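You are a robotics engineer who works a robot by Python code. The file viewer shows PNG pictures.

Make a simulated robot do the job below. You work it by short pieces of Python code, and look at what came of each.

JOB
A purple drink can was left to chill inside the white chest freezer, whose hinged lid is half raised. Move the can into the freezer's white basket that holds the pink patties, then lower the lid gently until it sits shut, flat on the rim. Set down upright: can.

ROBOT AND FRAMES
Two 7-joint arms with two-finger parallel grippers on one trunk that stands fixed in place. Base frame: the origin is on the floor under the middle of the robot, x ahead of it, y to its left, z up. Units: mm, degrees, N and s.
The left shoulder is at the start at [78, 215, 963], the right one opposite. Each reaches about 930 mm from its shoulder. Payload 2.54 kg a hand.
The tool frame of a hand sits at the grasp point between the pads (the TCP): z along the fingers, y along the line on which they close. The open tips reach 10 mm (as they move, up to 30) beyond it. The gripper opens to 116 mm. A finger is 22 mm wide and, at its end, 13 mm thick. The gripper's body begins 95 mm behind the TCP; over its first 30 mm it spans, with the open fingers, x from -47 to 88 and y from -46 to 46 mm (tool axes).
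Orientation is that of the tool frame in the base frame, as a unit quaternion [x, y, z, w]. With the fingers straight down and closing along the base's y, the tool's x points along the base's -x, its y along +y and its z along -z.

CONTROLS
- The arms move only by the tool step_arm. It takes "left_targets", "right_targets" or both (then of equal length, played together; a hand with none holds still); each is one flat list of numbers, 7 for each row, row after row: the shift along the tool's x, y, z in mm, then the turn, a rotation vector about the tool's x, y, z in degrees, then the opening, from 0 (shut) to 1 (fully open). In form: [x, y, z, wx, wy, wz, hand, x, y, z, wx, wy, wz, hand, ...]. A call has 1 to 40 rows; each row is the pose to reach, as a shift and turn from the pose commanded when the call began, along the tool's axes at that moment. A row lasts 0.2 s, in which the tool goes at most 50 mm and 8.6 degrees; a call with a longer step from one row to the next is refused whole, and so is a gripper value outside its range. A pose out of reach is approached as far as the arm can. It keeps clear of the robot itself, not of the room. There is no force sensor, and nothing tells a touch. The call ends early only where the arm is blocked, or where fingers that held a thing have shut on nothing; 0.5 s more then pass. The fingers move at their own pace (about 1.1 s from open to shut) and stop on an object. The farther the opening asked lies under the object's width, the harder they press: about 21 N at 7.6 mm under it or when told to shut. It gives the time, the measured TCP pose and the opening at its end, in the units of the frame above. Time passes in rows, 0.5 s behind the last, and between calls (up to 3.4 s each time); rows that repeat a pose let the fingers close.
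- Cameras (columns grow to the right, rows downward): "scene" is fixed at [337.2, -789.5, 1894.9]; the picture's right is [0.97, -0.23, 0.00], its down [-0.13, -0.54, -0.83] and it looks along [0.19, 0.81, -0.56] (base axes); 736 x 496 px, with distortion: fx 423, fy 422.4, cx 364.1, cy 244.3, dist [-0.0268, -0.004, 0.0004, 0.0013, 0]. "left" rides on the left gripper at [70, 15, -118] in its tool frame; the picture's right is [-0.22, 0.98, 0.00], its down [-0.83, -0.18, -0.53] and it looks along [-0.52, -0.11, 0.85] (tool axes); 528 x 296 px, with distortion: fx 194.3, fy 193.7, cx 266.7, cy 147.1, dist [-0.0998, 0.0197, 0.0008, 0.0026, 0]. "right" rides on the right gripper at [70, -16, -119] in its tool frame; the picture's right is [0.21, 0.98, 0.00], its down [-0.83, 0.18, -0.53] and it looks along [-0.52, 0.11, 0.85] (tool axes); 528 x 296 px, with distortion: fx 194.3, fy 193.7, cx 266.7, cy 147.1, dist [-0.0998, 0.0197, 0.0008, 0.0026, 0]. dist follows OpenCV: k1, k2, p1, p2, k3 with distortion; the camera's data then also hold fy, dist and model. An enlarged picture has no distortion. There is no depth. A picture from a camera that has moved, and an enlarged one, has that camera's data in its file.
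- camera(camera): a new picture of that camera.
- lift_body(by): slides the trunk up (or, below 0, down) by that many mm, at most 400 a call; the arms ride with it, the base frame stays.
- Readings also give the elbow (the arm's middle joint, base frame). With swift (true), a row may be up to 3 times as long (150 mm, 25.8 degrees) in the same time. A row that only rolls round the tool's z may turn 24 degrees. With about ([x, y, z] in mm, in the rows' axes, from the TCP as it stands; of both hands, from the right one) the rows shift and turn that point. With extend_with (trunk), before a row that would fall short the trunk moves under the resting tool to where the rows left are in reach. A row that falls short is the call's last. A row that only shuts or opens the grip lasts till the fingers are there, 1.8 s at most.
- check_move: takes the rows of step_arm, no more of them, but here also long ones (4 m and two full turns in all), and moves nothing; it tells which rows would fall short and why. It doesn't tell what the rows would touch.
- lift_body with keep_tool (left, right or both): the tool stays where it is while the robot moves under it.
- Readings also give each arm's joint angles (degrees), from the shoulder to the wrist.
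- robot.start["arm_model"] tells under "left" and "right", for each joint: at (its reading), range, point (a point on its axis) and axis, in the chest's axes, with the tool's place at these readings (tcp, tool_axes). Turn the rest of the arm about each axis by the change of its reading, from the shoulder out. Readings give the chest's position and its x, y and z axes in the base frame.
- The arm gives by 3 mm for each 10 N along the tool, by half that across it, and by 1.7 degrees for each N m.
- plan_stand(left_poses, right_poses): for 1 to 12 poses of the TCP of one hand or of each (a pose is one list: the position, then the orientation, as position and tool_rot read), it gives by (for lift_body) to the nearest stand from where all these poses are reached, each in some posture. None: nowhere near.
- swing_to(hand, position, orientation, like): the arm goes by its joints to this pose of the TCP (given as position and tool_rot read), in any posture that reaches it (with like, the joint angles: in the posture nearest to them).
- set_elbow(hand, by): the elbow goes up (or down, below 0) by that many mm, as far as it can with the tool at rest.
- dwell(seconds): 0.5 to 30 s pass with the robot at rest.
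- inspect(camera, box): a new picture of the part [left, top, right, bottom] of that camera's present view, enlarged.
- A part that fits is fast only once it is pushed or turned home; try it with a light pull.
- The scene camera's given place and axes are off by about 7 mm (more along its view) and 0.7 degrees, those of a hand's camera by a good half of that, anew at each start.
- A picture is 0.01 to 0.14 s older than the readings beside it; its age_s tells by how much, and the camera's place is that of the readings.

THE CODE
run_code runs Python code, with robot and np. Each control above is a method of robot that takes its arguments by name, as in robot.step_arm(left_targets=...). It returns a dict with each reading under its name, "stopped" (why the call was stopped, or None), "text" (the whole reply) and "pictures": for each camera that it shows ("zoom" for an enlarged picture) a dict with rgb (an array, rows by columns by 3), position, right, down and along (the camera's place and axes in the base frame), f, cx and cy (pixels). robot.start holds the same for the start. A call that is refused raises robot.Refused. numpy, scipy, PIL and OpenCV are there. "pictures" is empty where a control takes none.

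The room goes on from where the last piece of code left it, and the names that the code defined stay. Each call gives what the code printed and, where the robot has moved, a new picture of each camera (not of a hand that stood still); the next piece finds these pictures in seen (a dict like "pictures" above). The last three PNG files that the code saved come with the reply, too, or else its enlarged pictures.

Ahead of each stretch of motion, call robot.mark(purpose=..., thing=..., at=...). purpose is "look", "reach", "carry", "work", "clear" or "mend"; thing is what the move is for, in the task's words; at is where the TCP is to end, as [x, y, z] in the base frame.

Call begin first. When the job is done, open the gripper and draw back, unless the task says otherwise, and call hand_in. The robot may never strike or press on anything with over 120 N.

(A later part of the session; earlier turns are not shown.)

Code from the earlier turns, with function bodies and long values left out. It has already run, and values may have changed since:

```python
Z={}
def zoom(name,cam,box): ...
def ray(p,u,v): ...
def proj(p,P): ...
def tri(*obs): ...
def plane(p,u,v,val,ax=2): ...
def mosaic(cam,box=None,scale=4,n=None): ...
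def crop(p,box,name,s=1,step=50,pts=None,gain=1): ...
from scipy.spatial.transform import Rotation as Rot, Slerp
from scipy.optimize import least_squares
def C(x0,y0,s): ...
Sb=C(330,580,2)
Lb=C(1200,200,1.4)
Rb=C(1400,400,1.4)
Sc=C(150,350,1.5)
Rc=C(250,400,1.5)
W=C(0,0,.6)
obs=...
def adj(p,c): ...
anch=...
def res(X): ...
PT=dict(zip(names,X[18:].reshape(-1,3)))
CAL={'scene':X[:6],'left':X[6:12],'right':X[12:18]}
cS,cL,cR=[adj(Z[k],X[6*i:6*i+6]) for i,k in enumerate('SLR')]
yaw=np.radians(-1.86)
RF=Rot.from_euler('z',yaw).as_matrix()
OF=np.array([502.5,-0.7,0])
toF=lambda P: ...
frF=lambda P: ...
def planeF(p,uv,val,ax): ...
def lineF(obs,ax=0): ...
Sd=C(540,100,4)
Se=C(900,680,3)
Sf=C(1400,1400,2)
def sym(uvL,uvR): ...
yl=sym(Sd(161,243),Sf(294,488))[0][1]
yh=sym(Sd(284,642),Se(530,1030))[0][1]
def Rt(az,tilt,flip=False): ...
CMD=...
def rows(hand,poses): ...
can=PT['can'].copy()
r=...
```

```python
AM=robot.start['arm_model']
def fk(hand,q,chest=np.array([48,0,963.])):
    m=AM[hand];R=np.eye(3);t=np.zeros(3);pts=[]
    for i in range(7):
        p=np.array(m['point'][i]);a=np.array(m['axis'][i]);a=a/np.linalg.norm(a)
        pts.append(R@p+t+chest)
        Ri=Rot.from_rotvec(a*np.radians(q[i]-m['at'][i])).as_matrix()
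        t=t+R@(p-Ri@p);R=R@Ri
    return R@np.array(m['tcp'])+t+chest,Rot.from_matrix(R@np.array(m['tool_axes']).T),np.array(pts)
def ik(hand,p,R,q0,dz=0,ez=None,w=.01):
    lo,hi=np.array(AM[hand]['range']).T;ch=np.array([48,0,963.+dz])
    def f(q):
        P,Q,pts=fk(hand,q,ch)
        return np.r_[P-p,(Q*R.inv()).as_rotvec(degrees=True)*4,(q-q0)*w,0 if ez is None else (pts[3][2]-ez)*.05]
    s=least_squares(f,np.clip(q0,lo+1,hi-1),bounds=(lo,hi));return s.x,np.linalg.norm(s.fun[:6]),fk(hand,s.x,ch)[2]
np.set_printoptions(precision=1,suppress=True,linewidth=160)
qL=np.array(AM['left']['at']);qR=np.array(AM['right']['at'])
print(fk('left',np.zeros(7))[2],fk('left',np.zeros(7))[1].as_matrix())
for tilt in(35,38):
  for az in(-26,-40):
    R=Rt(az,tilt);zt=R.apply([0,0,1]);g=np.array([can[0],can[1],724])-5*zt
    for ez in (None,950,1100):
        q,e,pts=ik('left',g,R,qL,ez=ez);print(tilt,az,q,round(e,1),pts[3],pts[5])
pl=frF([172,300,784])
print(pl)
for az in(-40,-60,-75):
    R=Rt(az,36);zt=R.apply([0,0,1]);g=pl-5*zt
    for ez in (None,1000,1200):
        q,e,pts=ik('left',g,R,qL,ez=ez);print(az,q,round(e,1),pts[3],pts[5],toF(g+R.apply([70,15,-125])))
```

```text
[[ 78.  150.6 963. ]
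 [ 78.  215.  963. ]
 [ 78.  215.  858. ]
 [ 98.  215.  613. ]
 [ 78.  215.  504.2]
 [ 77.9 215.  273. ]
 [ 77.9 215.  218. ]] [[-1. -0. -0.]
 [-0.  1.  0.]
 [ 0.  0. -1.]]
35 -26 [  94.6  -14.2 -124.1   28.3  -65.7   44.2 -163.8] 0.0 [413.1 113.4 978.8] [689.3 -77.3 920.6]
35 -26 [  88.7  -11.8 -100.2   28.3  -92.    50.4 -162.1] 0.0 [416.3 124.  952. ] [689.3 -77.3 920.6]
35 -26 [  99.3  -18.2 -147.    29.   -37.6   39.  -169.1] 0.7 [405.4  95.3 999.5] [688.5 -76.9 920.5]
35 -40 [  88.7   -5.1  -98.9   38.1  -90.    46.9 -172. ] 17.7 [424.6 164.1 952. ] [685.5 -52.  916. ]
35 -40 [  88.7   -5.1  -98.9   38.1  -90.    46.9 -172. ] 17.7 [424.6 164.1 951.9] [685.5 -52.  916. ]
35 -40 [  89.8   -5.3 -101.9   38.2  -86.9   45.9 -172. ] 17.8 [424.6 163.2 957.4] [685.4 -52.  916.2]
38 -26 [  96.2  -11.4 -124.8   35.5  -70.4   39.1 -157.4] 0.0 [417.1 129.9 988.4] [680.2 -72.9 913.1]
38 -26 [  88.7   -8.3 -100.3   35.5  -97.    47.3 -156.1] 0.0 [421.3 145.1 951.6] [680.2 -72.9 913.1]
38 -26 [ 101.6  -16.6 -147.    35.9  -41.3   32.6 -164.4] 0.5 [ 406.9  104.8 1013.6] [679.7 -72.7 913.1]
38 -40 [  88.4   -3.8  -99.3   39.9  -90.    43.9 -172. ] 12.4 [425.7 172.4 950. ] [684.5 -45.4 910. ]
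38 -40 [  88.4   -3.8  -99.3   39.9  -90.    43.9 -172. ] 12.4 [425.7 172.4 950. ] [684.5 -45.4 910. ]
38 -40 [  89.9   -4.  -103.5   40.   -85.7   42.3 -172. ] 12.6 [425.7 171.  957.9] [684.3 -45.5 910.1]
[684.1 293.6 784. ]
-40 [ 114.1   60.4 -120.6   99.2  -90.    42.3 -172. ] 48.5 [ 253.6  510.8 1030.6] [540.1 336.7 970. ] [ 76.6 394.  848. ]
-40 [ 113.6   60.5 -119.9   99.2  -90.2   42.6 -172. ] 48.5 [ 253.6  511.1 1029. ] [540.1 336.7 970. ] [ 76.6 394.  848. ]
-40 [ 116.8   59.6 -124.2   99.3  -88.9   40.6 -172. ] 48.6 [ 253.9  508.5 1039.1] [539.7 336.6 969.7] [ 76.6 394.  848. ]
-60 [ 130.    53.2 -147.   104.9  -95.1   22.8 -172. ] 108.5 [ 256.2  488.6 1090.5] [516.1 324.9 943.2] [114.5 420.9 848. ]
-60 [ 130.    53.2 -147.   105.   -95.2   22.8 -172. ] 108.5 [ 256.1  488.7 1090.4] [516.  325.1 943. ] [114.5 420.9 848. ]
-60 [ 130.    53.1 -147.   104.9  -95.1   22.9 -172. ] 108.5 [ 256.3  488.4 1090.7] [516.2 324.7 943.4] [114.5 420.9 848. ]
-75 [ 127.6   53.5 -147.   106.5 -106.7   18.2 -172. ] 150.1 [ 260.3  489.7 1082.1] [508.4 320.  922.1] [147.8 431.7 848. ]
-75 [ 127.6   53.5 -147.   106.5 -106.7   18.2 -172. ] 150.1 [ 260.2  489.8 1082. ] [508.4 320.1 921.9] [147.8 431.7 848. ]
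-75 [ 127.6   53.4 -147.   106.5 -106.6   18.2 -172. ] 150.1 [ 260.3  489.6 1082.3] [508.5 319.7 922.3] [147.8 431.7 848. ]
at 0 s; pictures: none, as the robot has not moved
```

```python
from scipy.interpolate import CubicSpline, PchipInterpolator
def sample(fn,vmax=40,wmax=7.5,ramp_in=3,ramp_out=4):
    # fn(s)->(p,R,g), s in 0..1; rows evenly paced with eased ends
    S=np.linspace(0,1,301);Ps=[fn(s) for s in S]
    c=np.r_[0,np.cumsum([max(np.linalg.norm(b[0]-a[0])/vmax,np.degrees((a[1].inv()*b[1]).magnitude())/wmax,1e-6) for a,b in zip(Ps,Ps[1:])])]
    n=2
    while True:
        i=np.arange(n);v=np.minimum(1,np.minimum((i+.7)/ramp_in,(n-i-.4)/ramp_out))
        if v.sum()>=c[-1]:break
        n+=1
    return [fn(s) for s in np.interp(np.cumsum(v)/v.sum()*c[-1],c,S)]
def bez(P,s):
    P=[np.array(p,float) for p in P]
    while len(P)>1:P=[a+(b-a)*s for a,b in zip(P,P[1:])]
    return P[0]
def go(poses,hand='left',**kw):
    r=robot.step_arm(**{hand+'_targets':rows(hand,poses)},**kw)
    CMD[hand]=(np.array(poses[-1][0],float),poses[-1][1])
    print(r['text']);print('cmd',CMD[hand][0],'err',np.array(r[hand+'_position'])-CMD[hand][0],(Rot.from_quat(r[hand+'_tool_rot'])*CMD[hand][1].inv()).as_rotvec(degrees=True))
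    return r
TILT=36
Rg=Rt(-26,TILT,True);zt=Rg.apply([0,0,1]);G=np.array([can[0],can[1],724])-5*zt
PRE=G-zt*75+[0,0,35]
p0,R0=CMD['left']
def f1(s):
    ax=Rot.from_euler('z',-26,degrees=True).apply([0,-1,0])
    R=Rot.from_rotvec(ax*np.radians(TILT*s))*Rot.from_euler('z',154*s,degrees=True)*R0
    return bez([p0,[580,110,1130],[700,-80,1010],PRE],s),R,1.
P1=sample(f1,wmax=8);print(len(P1),PRE,G)
q=qL
for p,R,g in P1+[(G,Rg,1)]:
    q,e,pts=ik('left',p,R,q);print(p,q,round(e,1),pts[3],pts[5])
Rp=Rt(-65,TILT,True);PL=frF([178,315,724+60.5])-5*Rp.apply([0,0,1])
print(robot.check_move(left_targets=rows('left',P1+[(G,Rg,1),(G+[0,0,120],Rg,1),(G+[-30,120,250],Rt(-40,TILT,True),1),(PL+[0,0,180],Rp,1),(PL,Rp,1)]))['text'])
print(ik('left',PL,Rp,q))
```

```text
23 [ 770.8 -117.   823.7] [ 810.4 -136.3  728. ]
[ 471.   211.6 1144.7] [ 151.8   33.9 -115.5   75.   -44.8  114.4 -138.5] 0.0 [ 227.8  395.  1223.8] [ 469.4  212.3 1379.7]
[ 480.7  202.2 1142.9] [ 151.5   32.5 -116.2   74.2  -44.6  112.6 -134.4] 0.0 [ 231.3  388.  1226.5] [ 475.3  204.8 1377.9]
[ 496.2  186.5 1139.1] [ 150.9   30.4 -117.3   73.   -44.2  109.5 -127.8] 0.0 [ 237.2  376.7 1230.2] [ 484.8  192.  1373.7]
[ 513.5  168.2 1133.3] [ 150.2   28.  -118.5   71.8  -43.6  105.9 -120.2] 0.0 [ 244.1  363.8 1233.4] [ 495.4  176.9 1367.4]
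[ 530.7  149.  1126. ] [ 149.3   25.6 -119.7   70.7  -43.1  102.2 -112.6] 0.0 [ 251.4  350.6 1235.8] [ 506.   161.  1359.4]
[ 547.9  129.2 1117.2] [ 148.4   23.2 -120.9   69.8  -42.5   98.4 -104.8] 0.0 [ 259.   337.  1237.3] [ 516.6  144.5 1349.6]
[ 565.  109. 1107.] [ 147.3   20.7 -122.1   68.9  -41.9   94.4  -96.9] 0.0 [ 266.9  323.1 1237.8] [ 527.   127.5 1338.2]
[ 581.9   88.5 1095.3] [ 146.2   18.3 -123.3   68.1  -41.3   90.4  -88.9] 0.0 [ 275.   308.9 1237.3] [ 537.4  110.2 1325. ]
[ 598.7   68.  1082.2] [ 144.9   15.8 -124.6   67.3  -40.7   86.3  -80.9] 0.0 [ 283.3  294.4 1235.8] [ 547.7   92.9 1310.2]
[ 615.2   47.6 1067.7] [ 143.6   13.3 -125.9   66.4  -40.1   82.2  -72.8] 0.0 [ 291.7  279.6 1233.2] [ 557.8   75.7 1293.9]
[ 631.5   27.5 1051.9] [ 142.2   10.7 -127.3   65.6  -39.6   77.9  -64.7] 0.0 [ 300.2  264.6 1229.5] [ 567.6   58.7 1275.9]
[ 647.5    7.9 1034.8] [ 140.6    8.2 -128.8   64.7  -39.    73.7  -56.6] 0.0 [ 308.8  249.4 1224.6] [ 577.2   42.2 1256.4]
[ 663.1  -11.  1016.4] [ 139.     5.6 -130.4   63.8  -38.4   69.4  -48.5] 0.0 [ 317.3  234.2 1218.5] [ 586.5   26.3 1235.5]
[678.3 -29.1 996.8] [ 137.2    3.1 -132.1   62.8  -37.8   65.1  -40.4] 0.0 [ 325.7  219.1 1211. ] [ 595.5   11.3 1213. ]
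[693.  -46.2 975.9] [ 135.3    0.6 -134.    61.8  -37.2   60.7  -32.3] 0.0 [ 333.9  204.2 1202.3] [ 604.2   -2.8 1189.1]
[707.3 -62.  953.8] [ 133.3   -1.9 -136.    60.7  -36.5   56.3  -24.3] 0.0 [ 342.   189.6 1192.2] [ 612.4  -15.6 1163.8]
[721.  -76.5 930.6] [ 131.1   -4.3 -138.1   59.6  -35.8   51.9  -16.3] 0.0 [ 349.8  175.4 1180.7] [ 620.2  -27.2 1137. ]
[734.2 -89.3 906.2] [ 128.8   -6.7 -140.5   58.4  -35.    47.5   -8.3] 0.0 [ 357.4  161.8 1167.9] [ 627.5  -37.1 1109. ]
[ 746.7 -100.4  880.7] [ 126.3   -8.9 -143.    57.1  -34.1   43.    -0.3] 0.0 [ 364.6  149.  1153.8] [ 634.3  -45.4 1079.6]
[ 757.4 -108.7  856.9] [ 123.9  -10.8 -145.5   55.9  -33.1   39.     6.7] 0.0 [ 370.8  138.2 1139.8] [ 640.   -51.2 1052.1]
[ 764.8 -113.6  839.1] [ 121.9  -12.  -147.    55.1  -33.    36.2   12.1] 0.0 [ 375.5  131.8 1128.6] [ 643.7  -54.4 1031.6]
[ 769.2 -116.1  827.9] [ 120.4  -12.2 -147.    54.5  -34.6   34.7   16.1] 0.0 [ 379.6  130.5 1120.4] [ 646.   -55.9 1018.7]
[ 770.8 -117.   823.7] [ 119.8  -12.3 -147.    54.3  -35.2   34.2   17.7] 0.0 [ 381.1  130.  1117.3] [ 646.8  -56.4 1013.9]
[ 810.4 -136.3  728. ] [  99.9  -17.7 -147.    30.9  -38.5   37.1   12. ] 0.0 [ 406.    98.  1003.3] [686.4 -75.7 918.2]
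every row is in reach
(array([ 113.1,   50.4, -128.3,   67.5,  -34.6,   60. ,  -67.9]), np.float64(0.003450569980903718), array([[  78. ,  150.6,  963. ],
       [  78. ,  215. ,  963. ],
       [ 139.5,  296. ,  989.2],
       [ 299. ,  474.8, 1043.8],
       [ 408.5,  474.8, 1027.8],
       [ 631.1,  436.2,  978.7],
       [ 644.8,  406.9,  934.2]]))
at 0 s; pictures: scene
```

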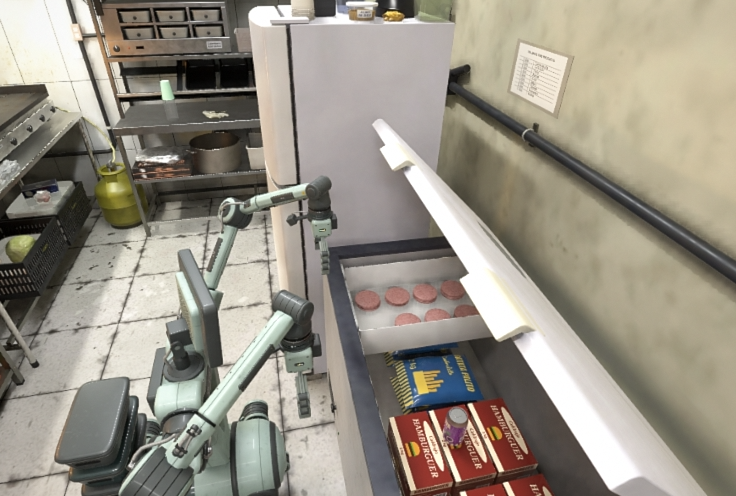

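```python
robot.mark(purpose='reach',thing='purple drink can',at=G.tolist())
r=go(P1)
```

```text
time: 5.1
left_position: [771.4, -116.8, 824.1]
left_tool_rot: [0.927, -0.214, 0.301, 0.07]
left_finger_gap: 116.1
left_joint angles: [112.8, -4.9, -127.8, 53.9, -63.7, 42.2, 28.2]
left_elbow: [404.9, 167.4, 1088.2]
right_position: [354.8, -215.2, 1125.7]
right_tool_rot: [0.0, 1.0, 0.0, 0.0]
right_finger_gap: 116.1
right_joint angles: [-6.3, 139.8, 49.8, 97.5, -31.7, 108.4, -135.6]
right_elbow: [120.0, -430.2, 1234.9]
left joints allow a turn about the tool's z of: [200.0, -150.0]
trunk travel left (down, up): [-199.0, 90.0]
chest position: [48.8, 0.8, 962.1]
chest axes: [[1.0, 0.0, 0.0], [0.0, 1.0, 0.0], [0.0, 0.0, 1.0]]
cmd [ 770.8 -117.   823.7] err [0.6 0.2 0.4] [-0.  0. -0.]
at 5 s; pictures: scene, left
```

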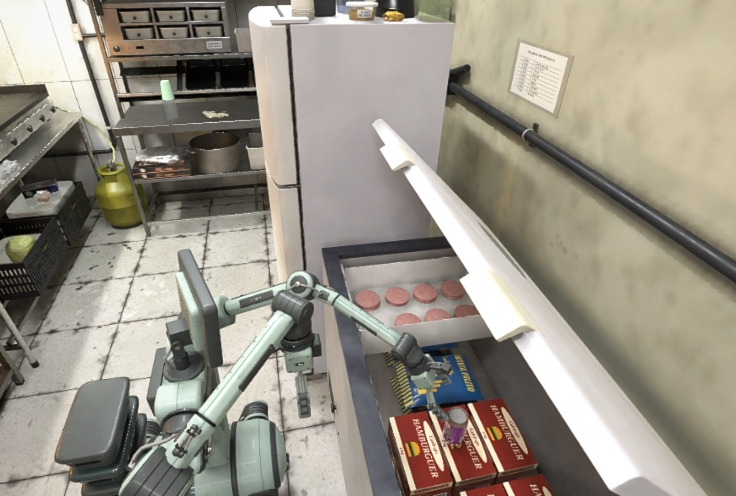

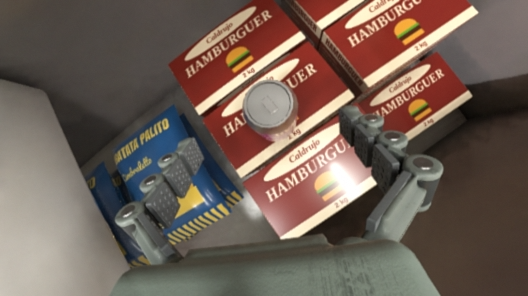

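```python
Z['L2']=mosaic('left',[140,0,400,260],4)
c2=adj(Z['L2'],CAL['left'])
h,w=Z['L2']['rgb'].shape[:2]
ks=[k for k in PT if k[0] in'bc']
pp=proj(c2,[PT[k] for k in ks]);print(dict(zip(ks,pp)))
crop('L2',(0,0,w,h),'a',s=1.2,step=100,pts=pp)
Z['S2']=mosaic('scene',[370,310,520,460],5)
h,w=Z['S2']['rgb'].shape[:2]
pp=proj(adj(Z['S2'],CAL['scene']),[PRE+Rg.apply(v) for v in [(0,58,10),(0,-58,10),(0,68,10),(0,0,-235),(70,15,-118)]])
crop('S2',(0,0,w,h),'b',s=1.3,step=100,pts=pp)
```

```text
{'b3FL': array([164.1, 302.9]), 'b3FR': array([577.1, -21.1]), 'b3NL': array([305.9, 521.7]), 'b3NR': array([746.5, 195.6]), 'b2NL': array([477.3, 779.5]), 'b2FL': array([317.7, 541.9]), 'b2NR': array([945.6, 446.1]), 'b1FL': array([482.7, 799.6]), 'bag': array([199.2, 473.8]), 'can': array([583.4, 475.6])}
at 5 s; pictures: a.png, b.png
```

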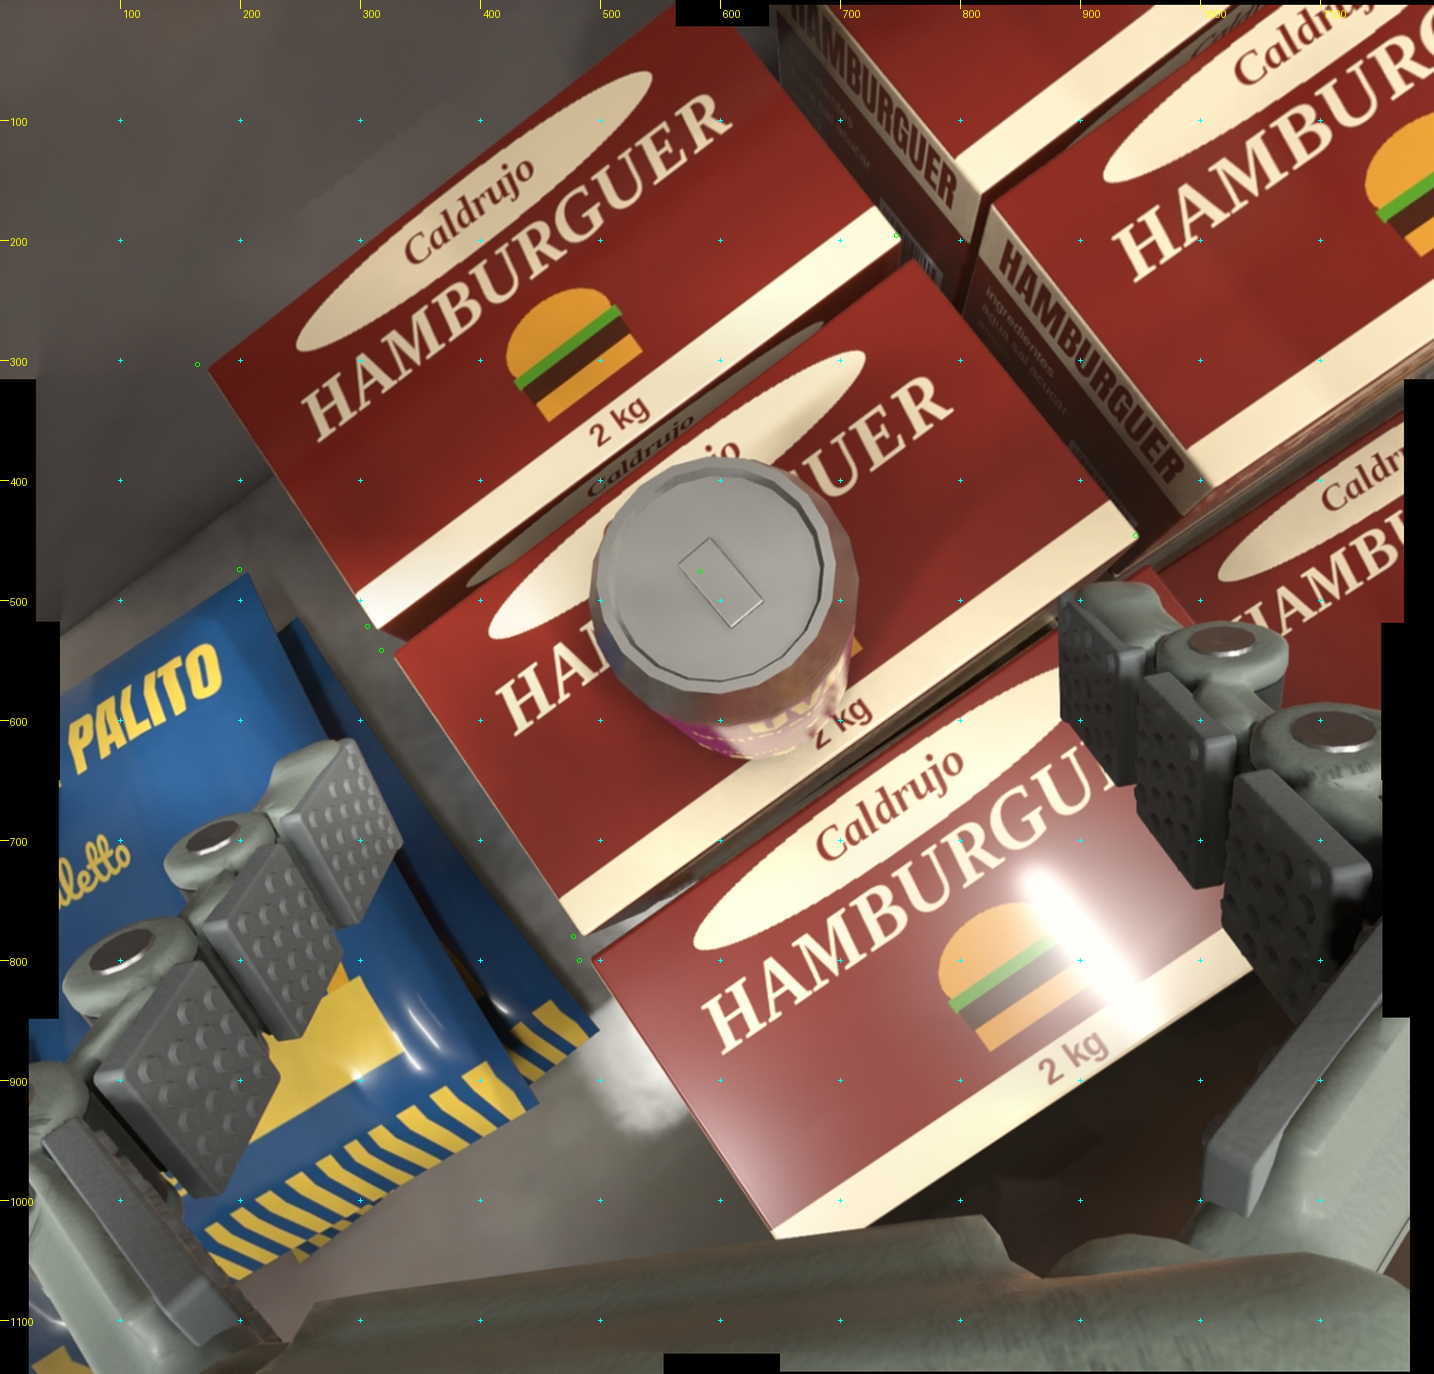

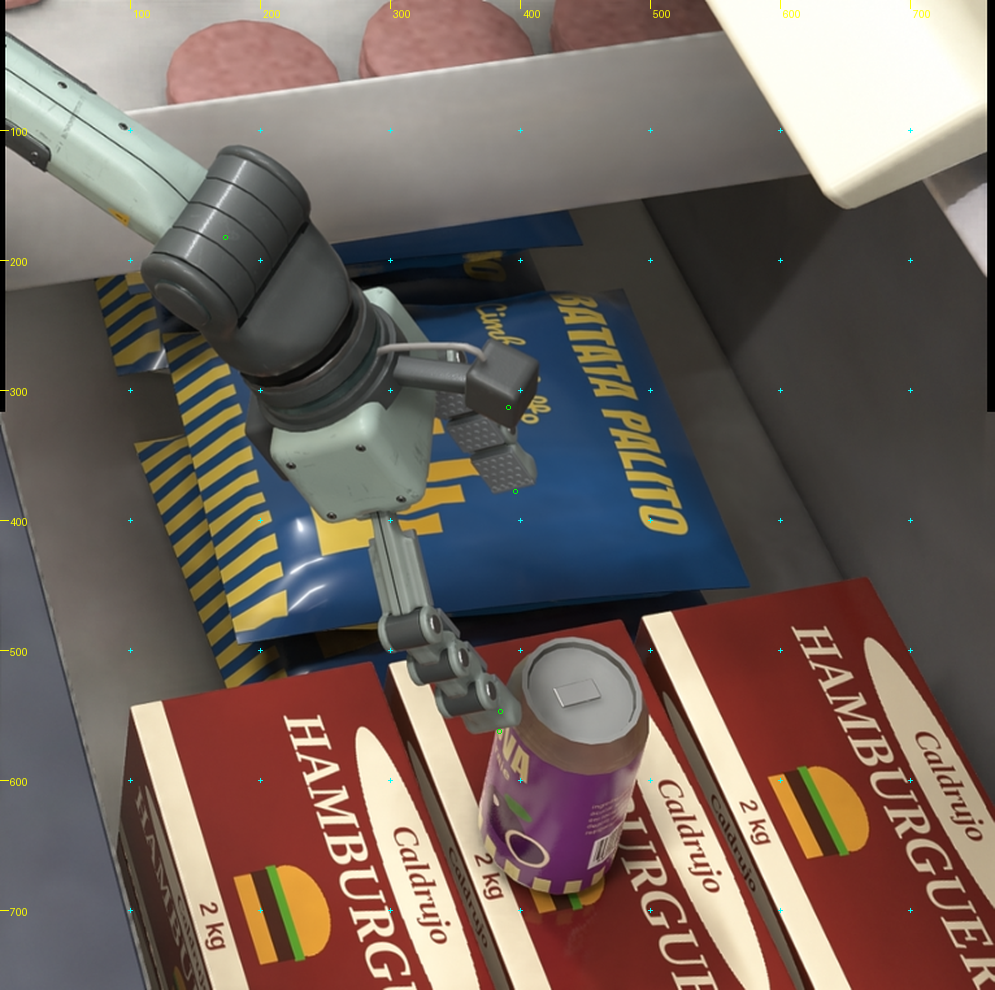

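```python
L2=C(0,0,1.2);S2=C(0,0,1.3)
for k,uv in dict(b3FL=(207,368),b3NL=(377,630),b3NR=(902,239),b2NL=(583,936),b2FL=(393,655),b2NR=(1138,536),b1FL=(591,959),bag=(248,572),can=(716,575)).items():obs[k]['L2']=L2(*uv)
VIEW={'S':0,'L':1,'R':2,'L2':1,'S2':0}
anch2=[('S',*a) for a in anch]+[('S2',PRE+Rg.apply([0,-58,10]),S2(516,486),4),('S2',PRE+Rg.apply([0,0,-235]),S2(229,240),8)]
def fit():
    global PT,CAL,cS,cL,cR,CAM
    names=list(obs);hv=[k for k in VIEW if VIEW[k]]
    n0=18+6*len(hv)
    def cams_(X):return {k:adj(Z[k],X[6*i:6*i+6]+(X[18+6*hv.index(k):24+6*hv.index(k)] if i else 0)) for k,i in VIEW.items()}
    def res(X):
        cams=cams_(X);P=dict(zip(names,X[n0:].reshape(-1,3)));r=[]
        for k in names:
            for c,uv in obs[k].items(): r+=list((proj(cams[c],P[k])[0]-uv)/(2 if k[0] in 'pvh' else .8))
        for c,A,uv,s in anch2: r+=list((proj(cams[c],A)[0]-uv)/s)
        r+=list(X[:6]/[5,5,10,.7,.7,.7])+list(X[6:12]/[3,3,4,.35,.35,.35])+list(X[12:18]/[3,3,4,.35,.35,.35])
        r+=list(X[18:n0]/np.tile([.6,.6,.6,.12,.12,.12],len(hv)))
        for g in ('b1','b2','b3'),('rim',):
            z=np.array([P[k][2] for k in names if k.startswith(g)]);r+=list((z-z.mean())/.7)
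        return np.array(r)
    X0=np.concatenate([CAL['scene'],CAL['left'],CAL['right'],np.zeros(n0-18)]+[PT[k] if k in PT else tri(*[(c,*uv) for c,uv in obs[k].items()])[0] for k in names])
    s=least_squares(res,X0,loss='soft_l1');X=s.x
    print(np.round(X[:18].reshape(3,6),2).tolist(),s.cost,np.abs(s.fun).max())
    PT=dict(zip(names,X[n0:].reshape(-1,3)));CAL={'scene':X[:6],'left':X[6:12],'right':X[12:18]};CAM=cams_(X);cS,cL,cR=[CAM[k] for k in 'SLR']
fit()
for k in PT:print(k,PT[k],toF(PT[k]))
print('basket R bottom',lineF([(cS,Sb(445,1013)),(cS,Sb(1470,864)),(cR,Rb(33,955)),(cR,Rb(237,628))]))
```

```text
[[2.47, 1.49, -5.21, -1.01, 0.73, -1.04], [0.76, 1.6, -6.35, -0.11, -0.05, 0.24], [-1.64, -1.75, -1.55, 0.25, 0.11, 0.11]] 12.928970162691227 1.5869101652960693
b3FL [1040.8  -39.3  634.7] [539.3 -21.1 634.7]
b3FR [1034.2 -277.4  634.6] [ 540.4 -259.3  634.6]
b3NL [912.4 -34.8 634.4] [410.8 -20.7 634.4]
b3NR [ 905.3 -273.7  634.7] [ 411.4 -259.8  634.7]
b2NL [772.7 -32.  634.3] [271.1 -22.5 634.3]
b2FL [900.8 -34.2 634.7] [399.2 -20.6 634.7]
b2NR [ 769.  -270.7  634.3] [ 275.1 -261.2  634.3]
b1FL [764.3 -29.4 634.7] [262.6 -20.2 634.7]
bag [1027.    29.1  535.7] [523.3  46.8 535.7]
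can [ 812.2 -139.4  757.7] [ 314.  -128.6  757.7]
rimIFL [579.8 568.4 882.1] [ 58.8 571.3 882.1]
rimOFL [522.4 633.7 882.3] [ -0.7 634.7 882.3]
rimSFL [520.  570.3 883. ] [ -1.1 571.2 883. ]
rimIFR [ 542.4 -575.2  882.5] [  58.5 -572.9  882.5]
rimIBR [1127.  -595.1  882.5] [ 643.4 -573.8  882.5]
led [505.6 217.5 194.6] [ -4.  218.2 194.6]
vent [518.  548.8 218.8] [ -2.4 549.7 218.8]
p4 [1055.5  453.3  717.7] [538.  471.7 717.7]
p3 [929.6 456.1 716.9] [412.  470.4 716.9]
basket R bottom (array([205.1, 692.2]), array([ 0.2,  0.9, -3.1,  2. ]))
at 5 s; pictures: none, as the robot has not moved
```

```python
can=PT['can'].copy();G=np.array([can[0],can[1],722])-5*zt
P2=sample(lambda s:(bez([PRE,G-zt*45+[0,0,8],G],s),Rg,1-.2*s),vmax=28,ramp_in=2,ramp_out=3)
robot.mark(purpose='reach',thing='purple drink can',at=G.tolist())
r=go(P2+[(G,Rg,0.)])
Z['S3']=mosaic('scene',[320,290,520,470],5);h,w=Z['S3']['rgb'].shape[:2];crop('S3',(0,0,w,h),'b',s=1,step=100)
```

```text
time: 8.2
left_position: [809.7, -137.9, 725.9]
left_tool_rot: [0.926, -0.216, 0.3, 0.07]
left_finger_gap: 63.8
left_joint angles: [94.5, -13.2, -122.0, 30.2, -69.5, 43.3, 18.2]
left_elbow: [414.5, 121.8, 977.7]
right_position: [354.8, -215.2, 1125.7]
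right_tool_rot: [0.0, 1.0, 0.0, 0.0]
right_finger_gap: 116.1
right_joint angles: [-6.3, 139.8, 49.8, 97.4, -31.7, 108.4, -135.7]
right_elbow: [120.0, -430.2, 1234.9]
left joints allow a turn about the tool's z of: [190.0, -160.0]
trunk travel left (down, up): [-199.0, 90.0]
chest position: [47.7, 1.1, 961.9]
chest axes: [[1.0, 0.0, 0.0], [0.0, 1.0, 0.0], [0.0, 0.0, 1.0]]
cmd [ 809.5 -138.1  726. ] err [ 0.2  0.2 -0.1] [ 0.   0.1 -0.3]
at 8 s; pictures: scene, left, b.png
```

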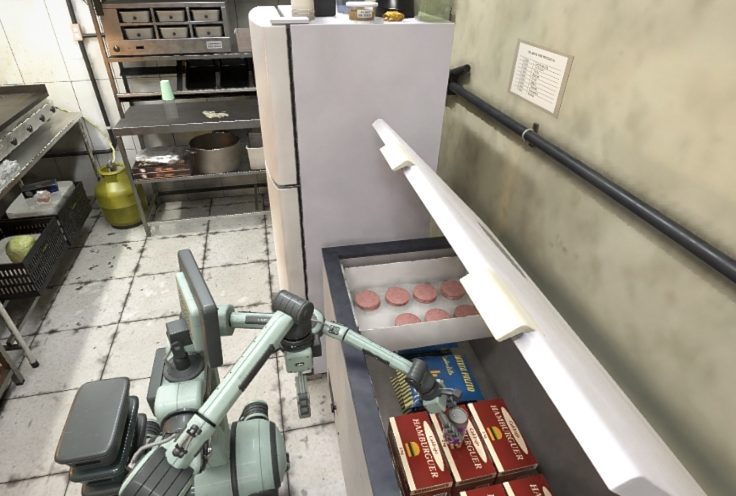

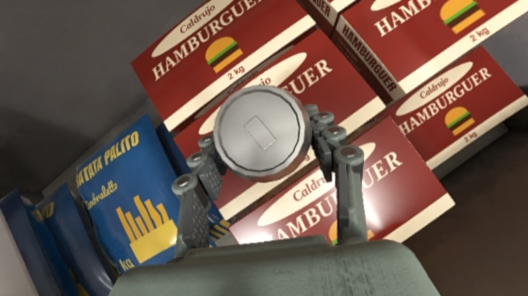

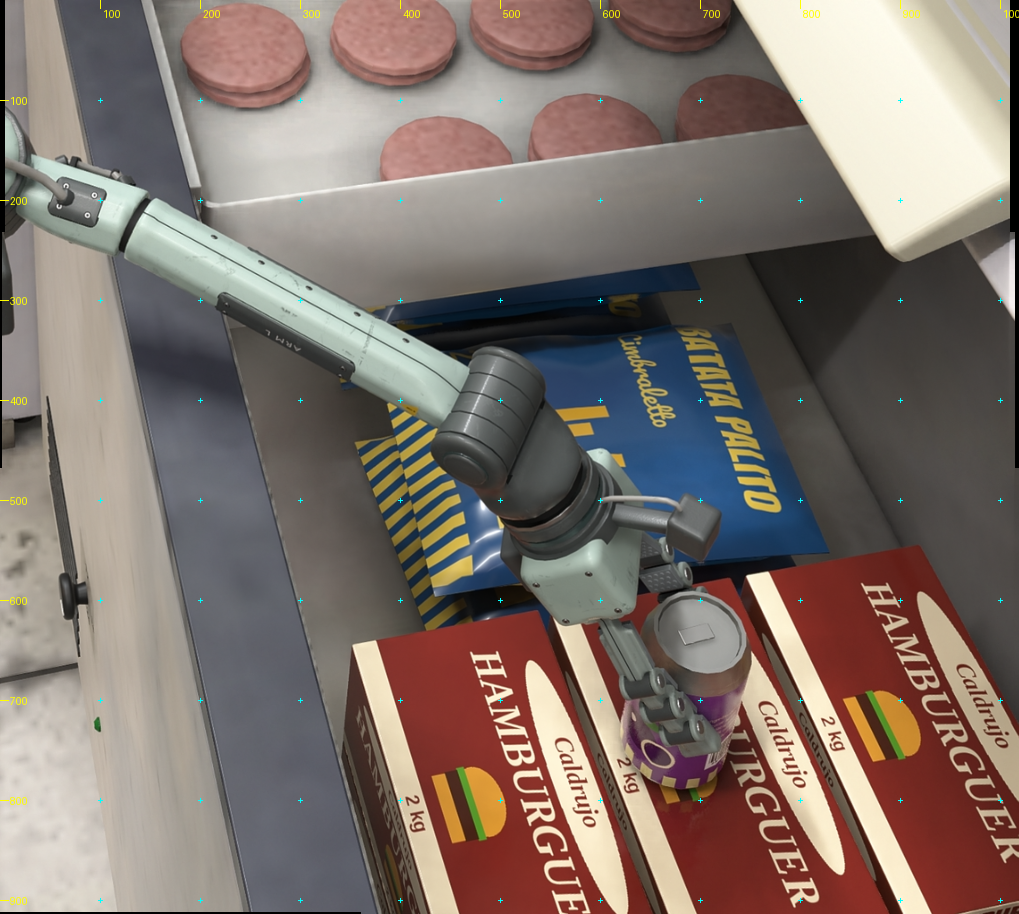

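```python
Z['L3']=mosaic('left',[150,60,390,260],4)
PLc=frF([178,312,722+60]);PL=PLc-5*Rp.apply([0,0,1])
HOV=PL+[0,0,28]
ss=lambda s:np.clip(s,0,1)**2*(3-2*np.clip(s,0,1))
def f3(s):
    return bez([G,G+[-5,3,150],G+[-25,20,330],HOV+[15,-60,290],HOV+[0,10,210],HOV+[0,0,110],HOV],s),Rt(-26-39*ss((s-.1)/.7),TILT,True),0.
P3=sample(f3,vmax=36,ramp_in=4,ramp_out=5)
q=np.array(r['left_joint angles'])
for p,R,g in P3:
    q,e,pts=ik('left',p,R,q);print(toF(p+5*R.apply([0,0,1]))-[0,0,87.5],toF(p+R.apply([-49,0,-120])),round(e,1),pts[3],toF(pts[5]))
print(robot.check_move(left_targets=rows('left',P3+[(PL,Rp,0)]))['text'])
```

```text
[ 313.8 -128.5  640.5] [210.6 -82.2 800.4] 0.0 [415.1 121.1 983. ] [185.2 -70.6 922.2]
[ 313.2 -128.   655.2] [210.  -81.7 815. ] 0.0 [415.2 123.9 992.6] [184.5 -70.2 936.9]
[ 311.9 -126.6  678.5] [208.7 -80.4 838.3] 0.0 [ 414.8  128.7 1007.4] [183.3 -68.8 960.2]
[ 309.4 -122.7  710.1] [206.2 -76.4 870. ] 0.0 [ 413.5  136.3 1027.3] [180.8 -64.9 991.8]
[ 305.7 -114.9  743.6] [202.5 -68.5 903.4] 0.0 [ 411.2  147.5 1048.6] [ 177.1  -56.9 1025.3]
[ 300.8 -103.1  775.7] [198.2 -55.5 935.5] 0.0 [ 408.1  162.8 1068.8] [ 172.9  -43.6 1057.4]
[294.8 -87.  805.6] [193.2 -37.3 965.5] 0.0 [ 404.2  182.2 1087.1] [ 168.2  -24.9 1087.3]
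[287.9 -67.  832.9] [187.8 -14.4 992.7] 0.0 [ 399.3  204.9 1102.8] [ 163.1   -1.3 1114.6]
[280.3 -43.6 857.1] [ 182.1   12.5 1016.9] 0.0 [ 393.5  229.9 1115.1] [ 157.9   26.5 1138.8]
[272.1 -17.4 878. ] [ 176.2   42.6 1037.8] 0.0 [ 386.7  256.2 1123.9] [ 152.6   57.5 1159.7]
[263.5  10.9 895.7] [ 170.4   75.2 1055.5] 0.0 [ 379.2  282.6 1129.1] [ 147.5   91.2 1177.4]
[254.5  41.  910.1] [ 164.7  109.6 1069.9] 0.0 [ 371.1  308.5 1131. ] [ 142.5  126.7 1191.8]
[245.4  72.3 921.2] [ 159.2  145.5 1081.1] 0.0 [ 362.6  333.2 1130. ] [ 138.   163.7 1202.9]
[236.2 104.6 929. ] [ 154.   182.4 1088.9] 0.0 [ 354.   356.3 1126.5] [ 133.8  201.6 1210.7]
[226.9 137.6 933.3] [ 149.2  219.8 1093.1] 0.0 [ 345.5  377.4 1121. ] [ 130.1  240.2 1214.9]
[217.6 170.8 933.5] [ 144.9  257.4 1093.3] 0.0 [ 337.3  396.5 1113.6] [ 127.   278.9 1215.2]
[208.5 203.7 929. ] [ 141.1  294.6 1088.9] 0.0 [ 329.8  413.5 1104.8] [ 124.5  317.1 1210.7]
[199.7 235.5 918.9] [ 137.8  330.1 1078.7] 0.0 [ 322.9  428.7 1094.3] [ 122.6  353.6 1200.5]
[191.8 264.2 901.6] [ 135.1  362.1 1061.4] 0.0 [ 316.7  442.4 1082.1] [ 121.2  386.3 1183.3]
[185.5 287.2 876.8] [ 132.8  387.3 1036.6] 0.0 [ 310.6  455.1 1068.4] [ 119.9  412.1 1158.4]
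[181.3 302.1 846. ] [ 130.2  403.  1005.8] 0.0 [ 304.3  466.8 1054.1] [ 117.6  427.9 1127.6]
[179.1 309.4 812.3] [128.  410.3 972.1] 0.0 [ 298.8  476.1 1040.1] [ 115.5  435.3 1094. ]
[178.3 311.8 780.6] [127.1 412.7 940.4] 0.0 [ 295.9  481.8 1027.9] [ 114.6  437.7 1062.3]
[178.  312.1 755.7] [126.9 413.1 915.5] 0.0 [ 294.8  484.7 1018.7] [ 114.4  438.  1037.4]
[178.  312.1 737.7] [126.9 413.  897.5] 0.0 [ 294.6  486.2 1012.1] [ 114.4  438.  1019.4]
[178.  312.  726.6] [126.9 412.9 886.5] 0.0 [ 294.6  486.9 1008.1] [ 114.4  437.9 1008.3]
[178.  312.  722.5] [126.9 412.9 882.3] 0.0 [ 294.7  487.1 1006.5] [ 114.4  437.9 1004.2]
every row is in reach
at 8 s; pictures: scene, 131_zoom.png, 132_zoom.png, 133_zoom.png
```

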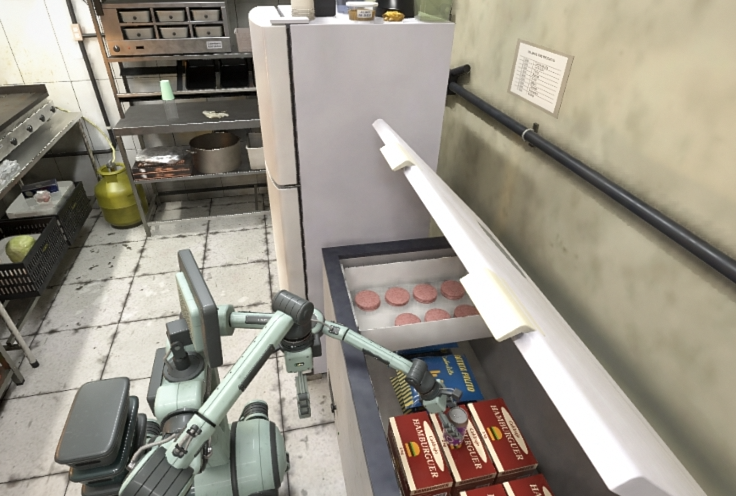

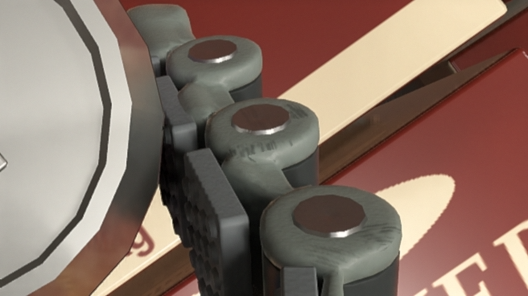

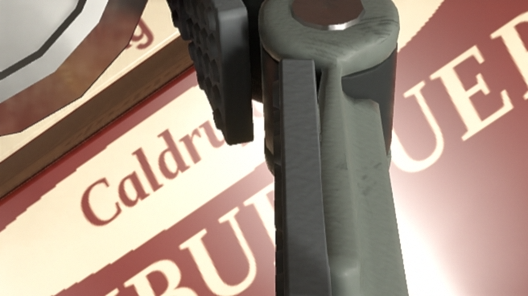

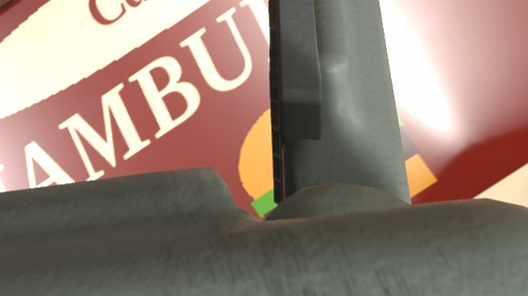

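```python
def f3(s):
    return bez([G,G+[-5,3,130],G+[-25,20,270],HOV+[15,-60,250],HOV+[0,10,195],HOV+[0,0,105],HOV],s),Rt(-26-39*ss((s-.1)/.7),TILT,True),0.
P3=sample(f3,vmax=36,ramp_in=4,ramp_out=5)
B=np.array([toF(p+5*R.apply([0,0,1]))-[0,0,87.5] for p,R,g in P3]);m=B[(B[:,1]>140)&(B[:,1]<260),2].min();print(m);assert m>865
robot.mark(purpose='carry',thing='purple drink can',at=PL.tolist())
r=go(P3)
Z['L4']=mosaic('left',None,4);h,w=Z['L4']['rgb'].shape[:2];crop('L4',(0,0,w,h),'a',s=.6,step=200)
Z['S4']=mosaic('scene',[310,200,480,370],5);h,w=Z['S4']['rgb'].shape[:2];crop('S4',(0,0,w,h),'b',s=1.4,step=100)
```

```text
891.5959472859546
time: 14.1
left_position: [688.9, 307.4, 815.5]
left_tool_rot: [0.802, -0.509, 0.263, 0.167]
left_finger_gap: 63.8
left_joint angles: [102.3, 54.4, -103.6, 67.9, -51.9, 68.2, -58.3]
left_elbow: [290.1, 486.8, 1003.3]
right_position: [355.1, -215.1, 1125.6]
right_tool_rot: [0.0, 1.0, 0.0, 0.0]
right_finger_gap: 116.1
right_joint angles: [-6.4, 139.8, 49.8, 97.5, -31.7, 108.4, -135.7]
right_elbow: [120.0, -430.2, 1234.9]
left joints allow a turn about the tool's z of: [120.0, -240.0]
trunk travel left (down, up): [-199.0, 90.0]
chest position: [47.9, 1.2, 962.1]
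chest axes: [[1.0, 0.0, -0.0004], [0.0, 1.0, -0.0002], [0.0004, 0.0002, 1.0]]
cmd [689.3 308.  814. ] err [-0.4 -0.6  1.5] [-0.3 -0.1  0.2]
at 14 s; pictures: scene, left, a.png, b.png
```

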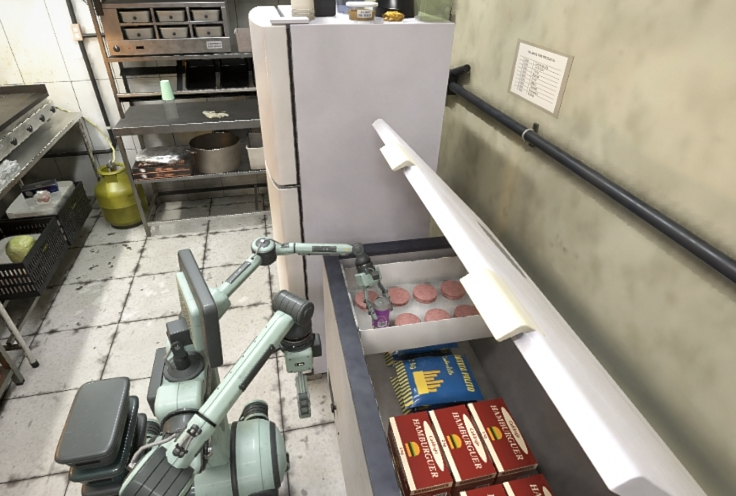

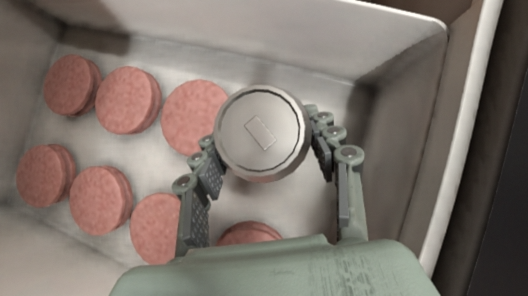

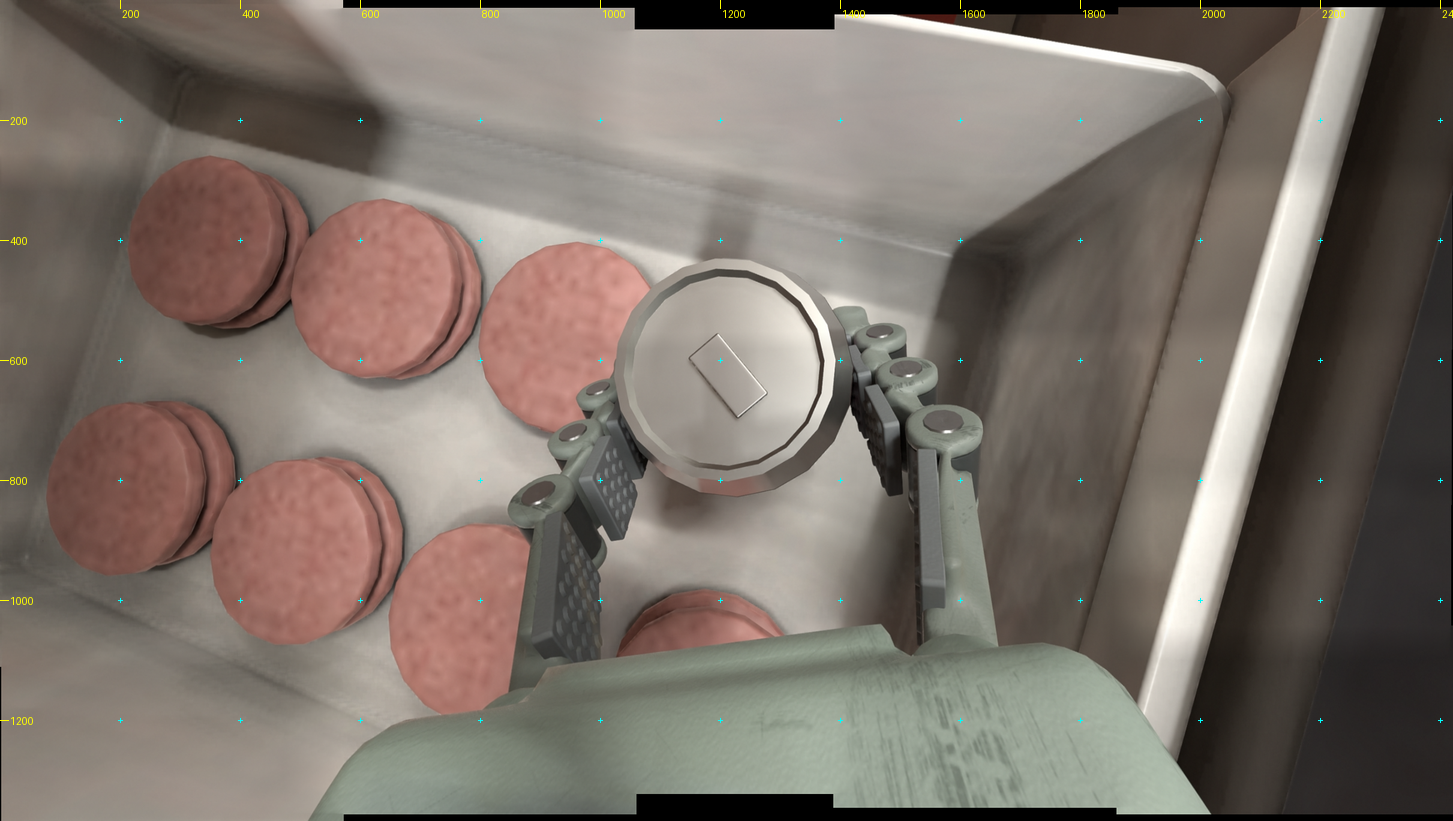

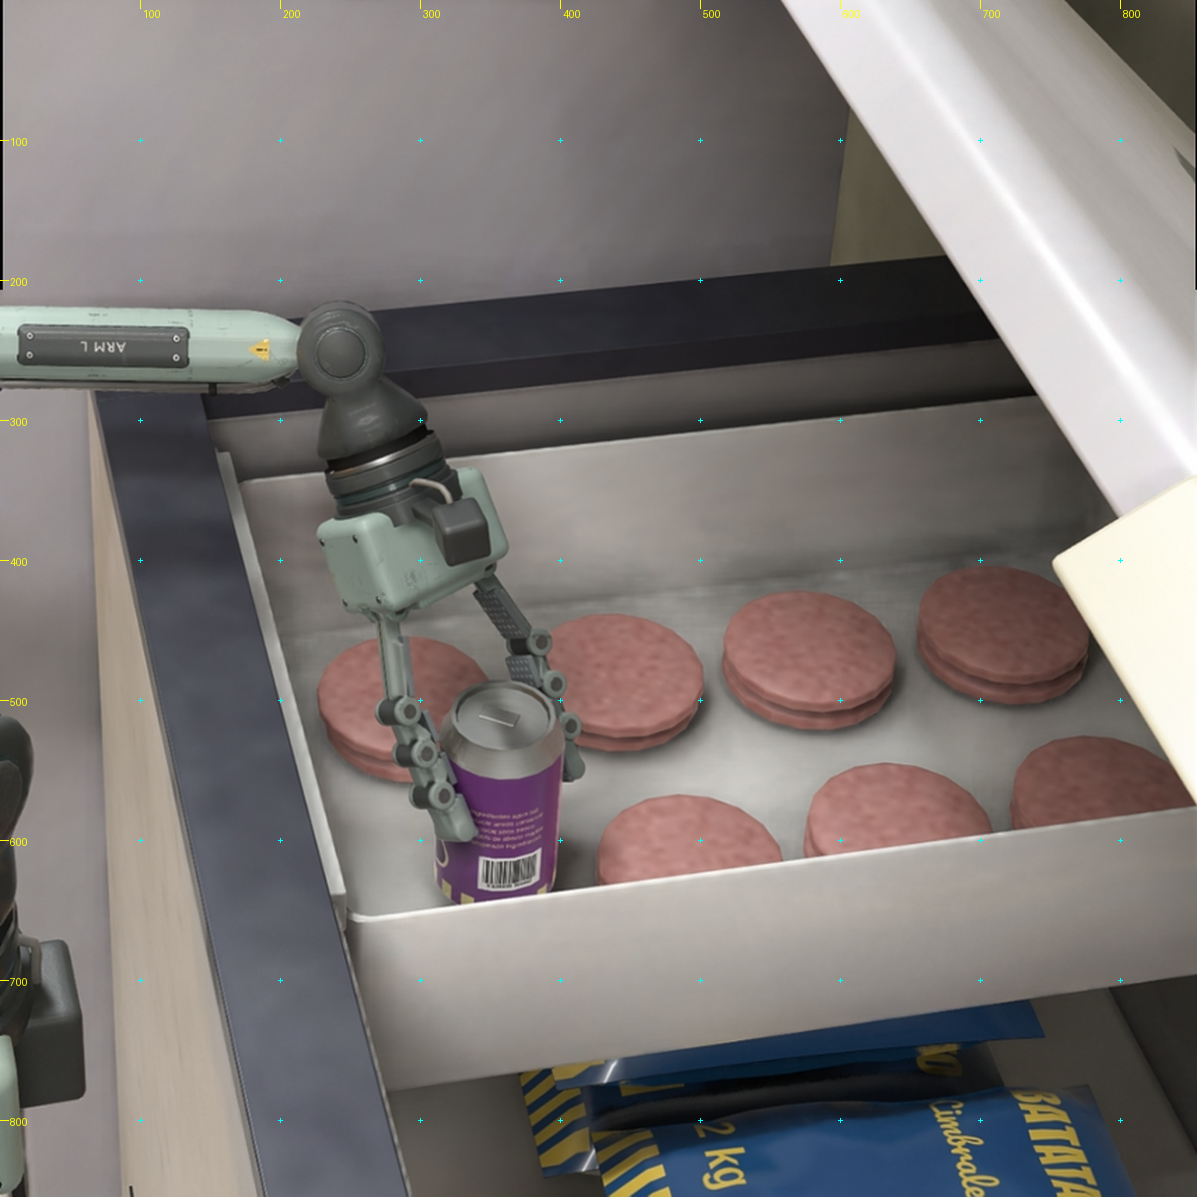

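```python
c4=adj(Z['L4'],CAL['left']);cS4=adj(Z['S4'],CAL['scene']);S4=C(0,0,1.4)
print('p4 top',toF(tri((c4,*W(120,488)),(cS,*Sb(1146,478)))[0]),'p3',toF(tri((c4,*W(291,551)),(cS,*Sb(924,508)))[0]))
print('can top',tri((c4,*W(725,368)),(cS4,*S4(504,715))))
print('basket R bottom',lineF([(cS,Sb(480,1009)),(cS,Sb(1470,864)),(cR,Rb(157,755)),(cR,Rb(237,628))]))
print('basket R top',lineF([(cS,Sb(420,816)),(cS,Sb(1360,690)),(c4,W(900,18)),(c4,W(1170,66))]))
for z in (688,692,696):print(z,planeF(c4,W(187,72),z,2),planeF(c4,W(30,568),z,2),planeF(c4,W(380,715),z,2),planeF(cS,Sb(480,1009),z,2))
# stack 3/4 bottom outline against candidate floor heights
crop('L4',(40,220,860,1120),'a',s=1.5,step=100,gain=1.5)
crop('S4',(500,380,800,540),'b',s=4.5,step=50,gain=1.3)
```

```text
p4 top [535.4 468.7 722.2] p3 [410.4 466.1 722.3]
can top (array([690.3, 304.7, 844.9]), [0.8, 0.8])
basket R bottom (array([183. , 717.6]), array([-0.1,  0.1, -0.6,  0.6]))
basket R top (array([201.2, 824.8]), array([-0.4,  0.4,  0.3, -0.3]))
688 [649.1 198.3 688. ] [646.  567.1 688. ] [354.6 561.7 688. ] [116.  207.7 688. ]
692 [641.7 200.1 692. ] [638.6 563.4 692. ] [351.6 558.1 692. ] [115.1 204.4 692. ]
696 [634.3 202.  696. ] [631.2 559.7 696. ] [348.6 554.5 696. ] [114.3 201.  696. ]
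at 14 s; pictures: a.png, b.png
```

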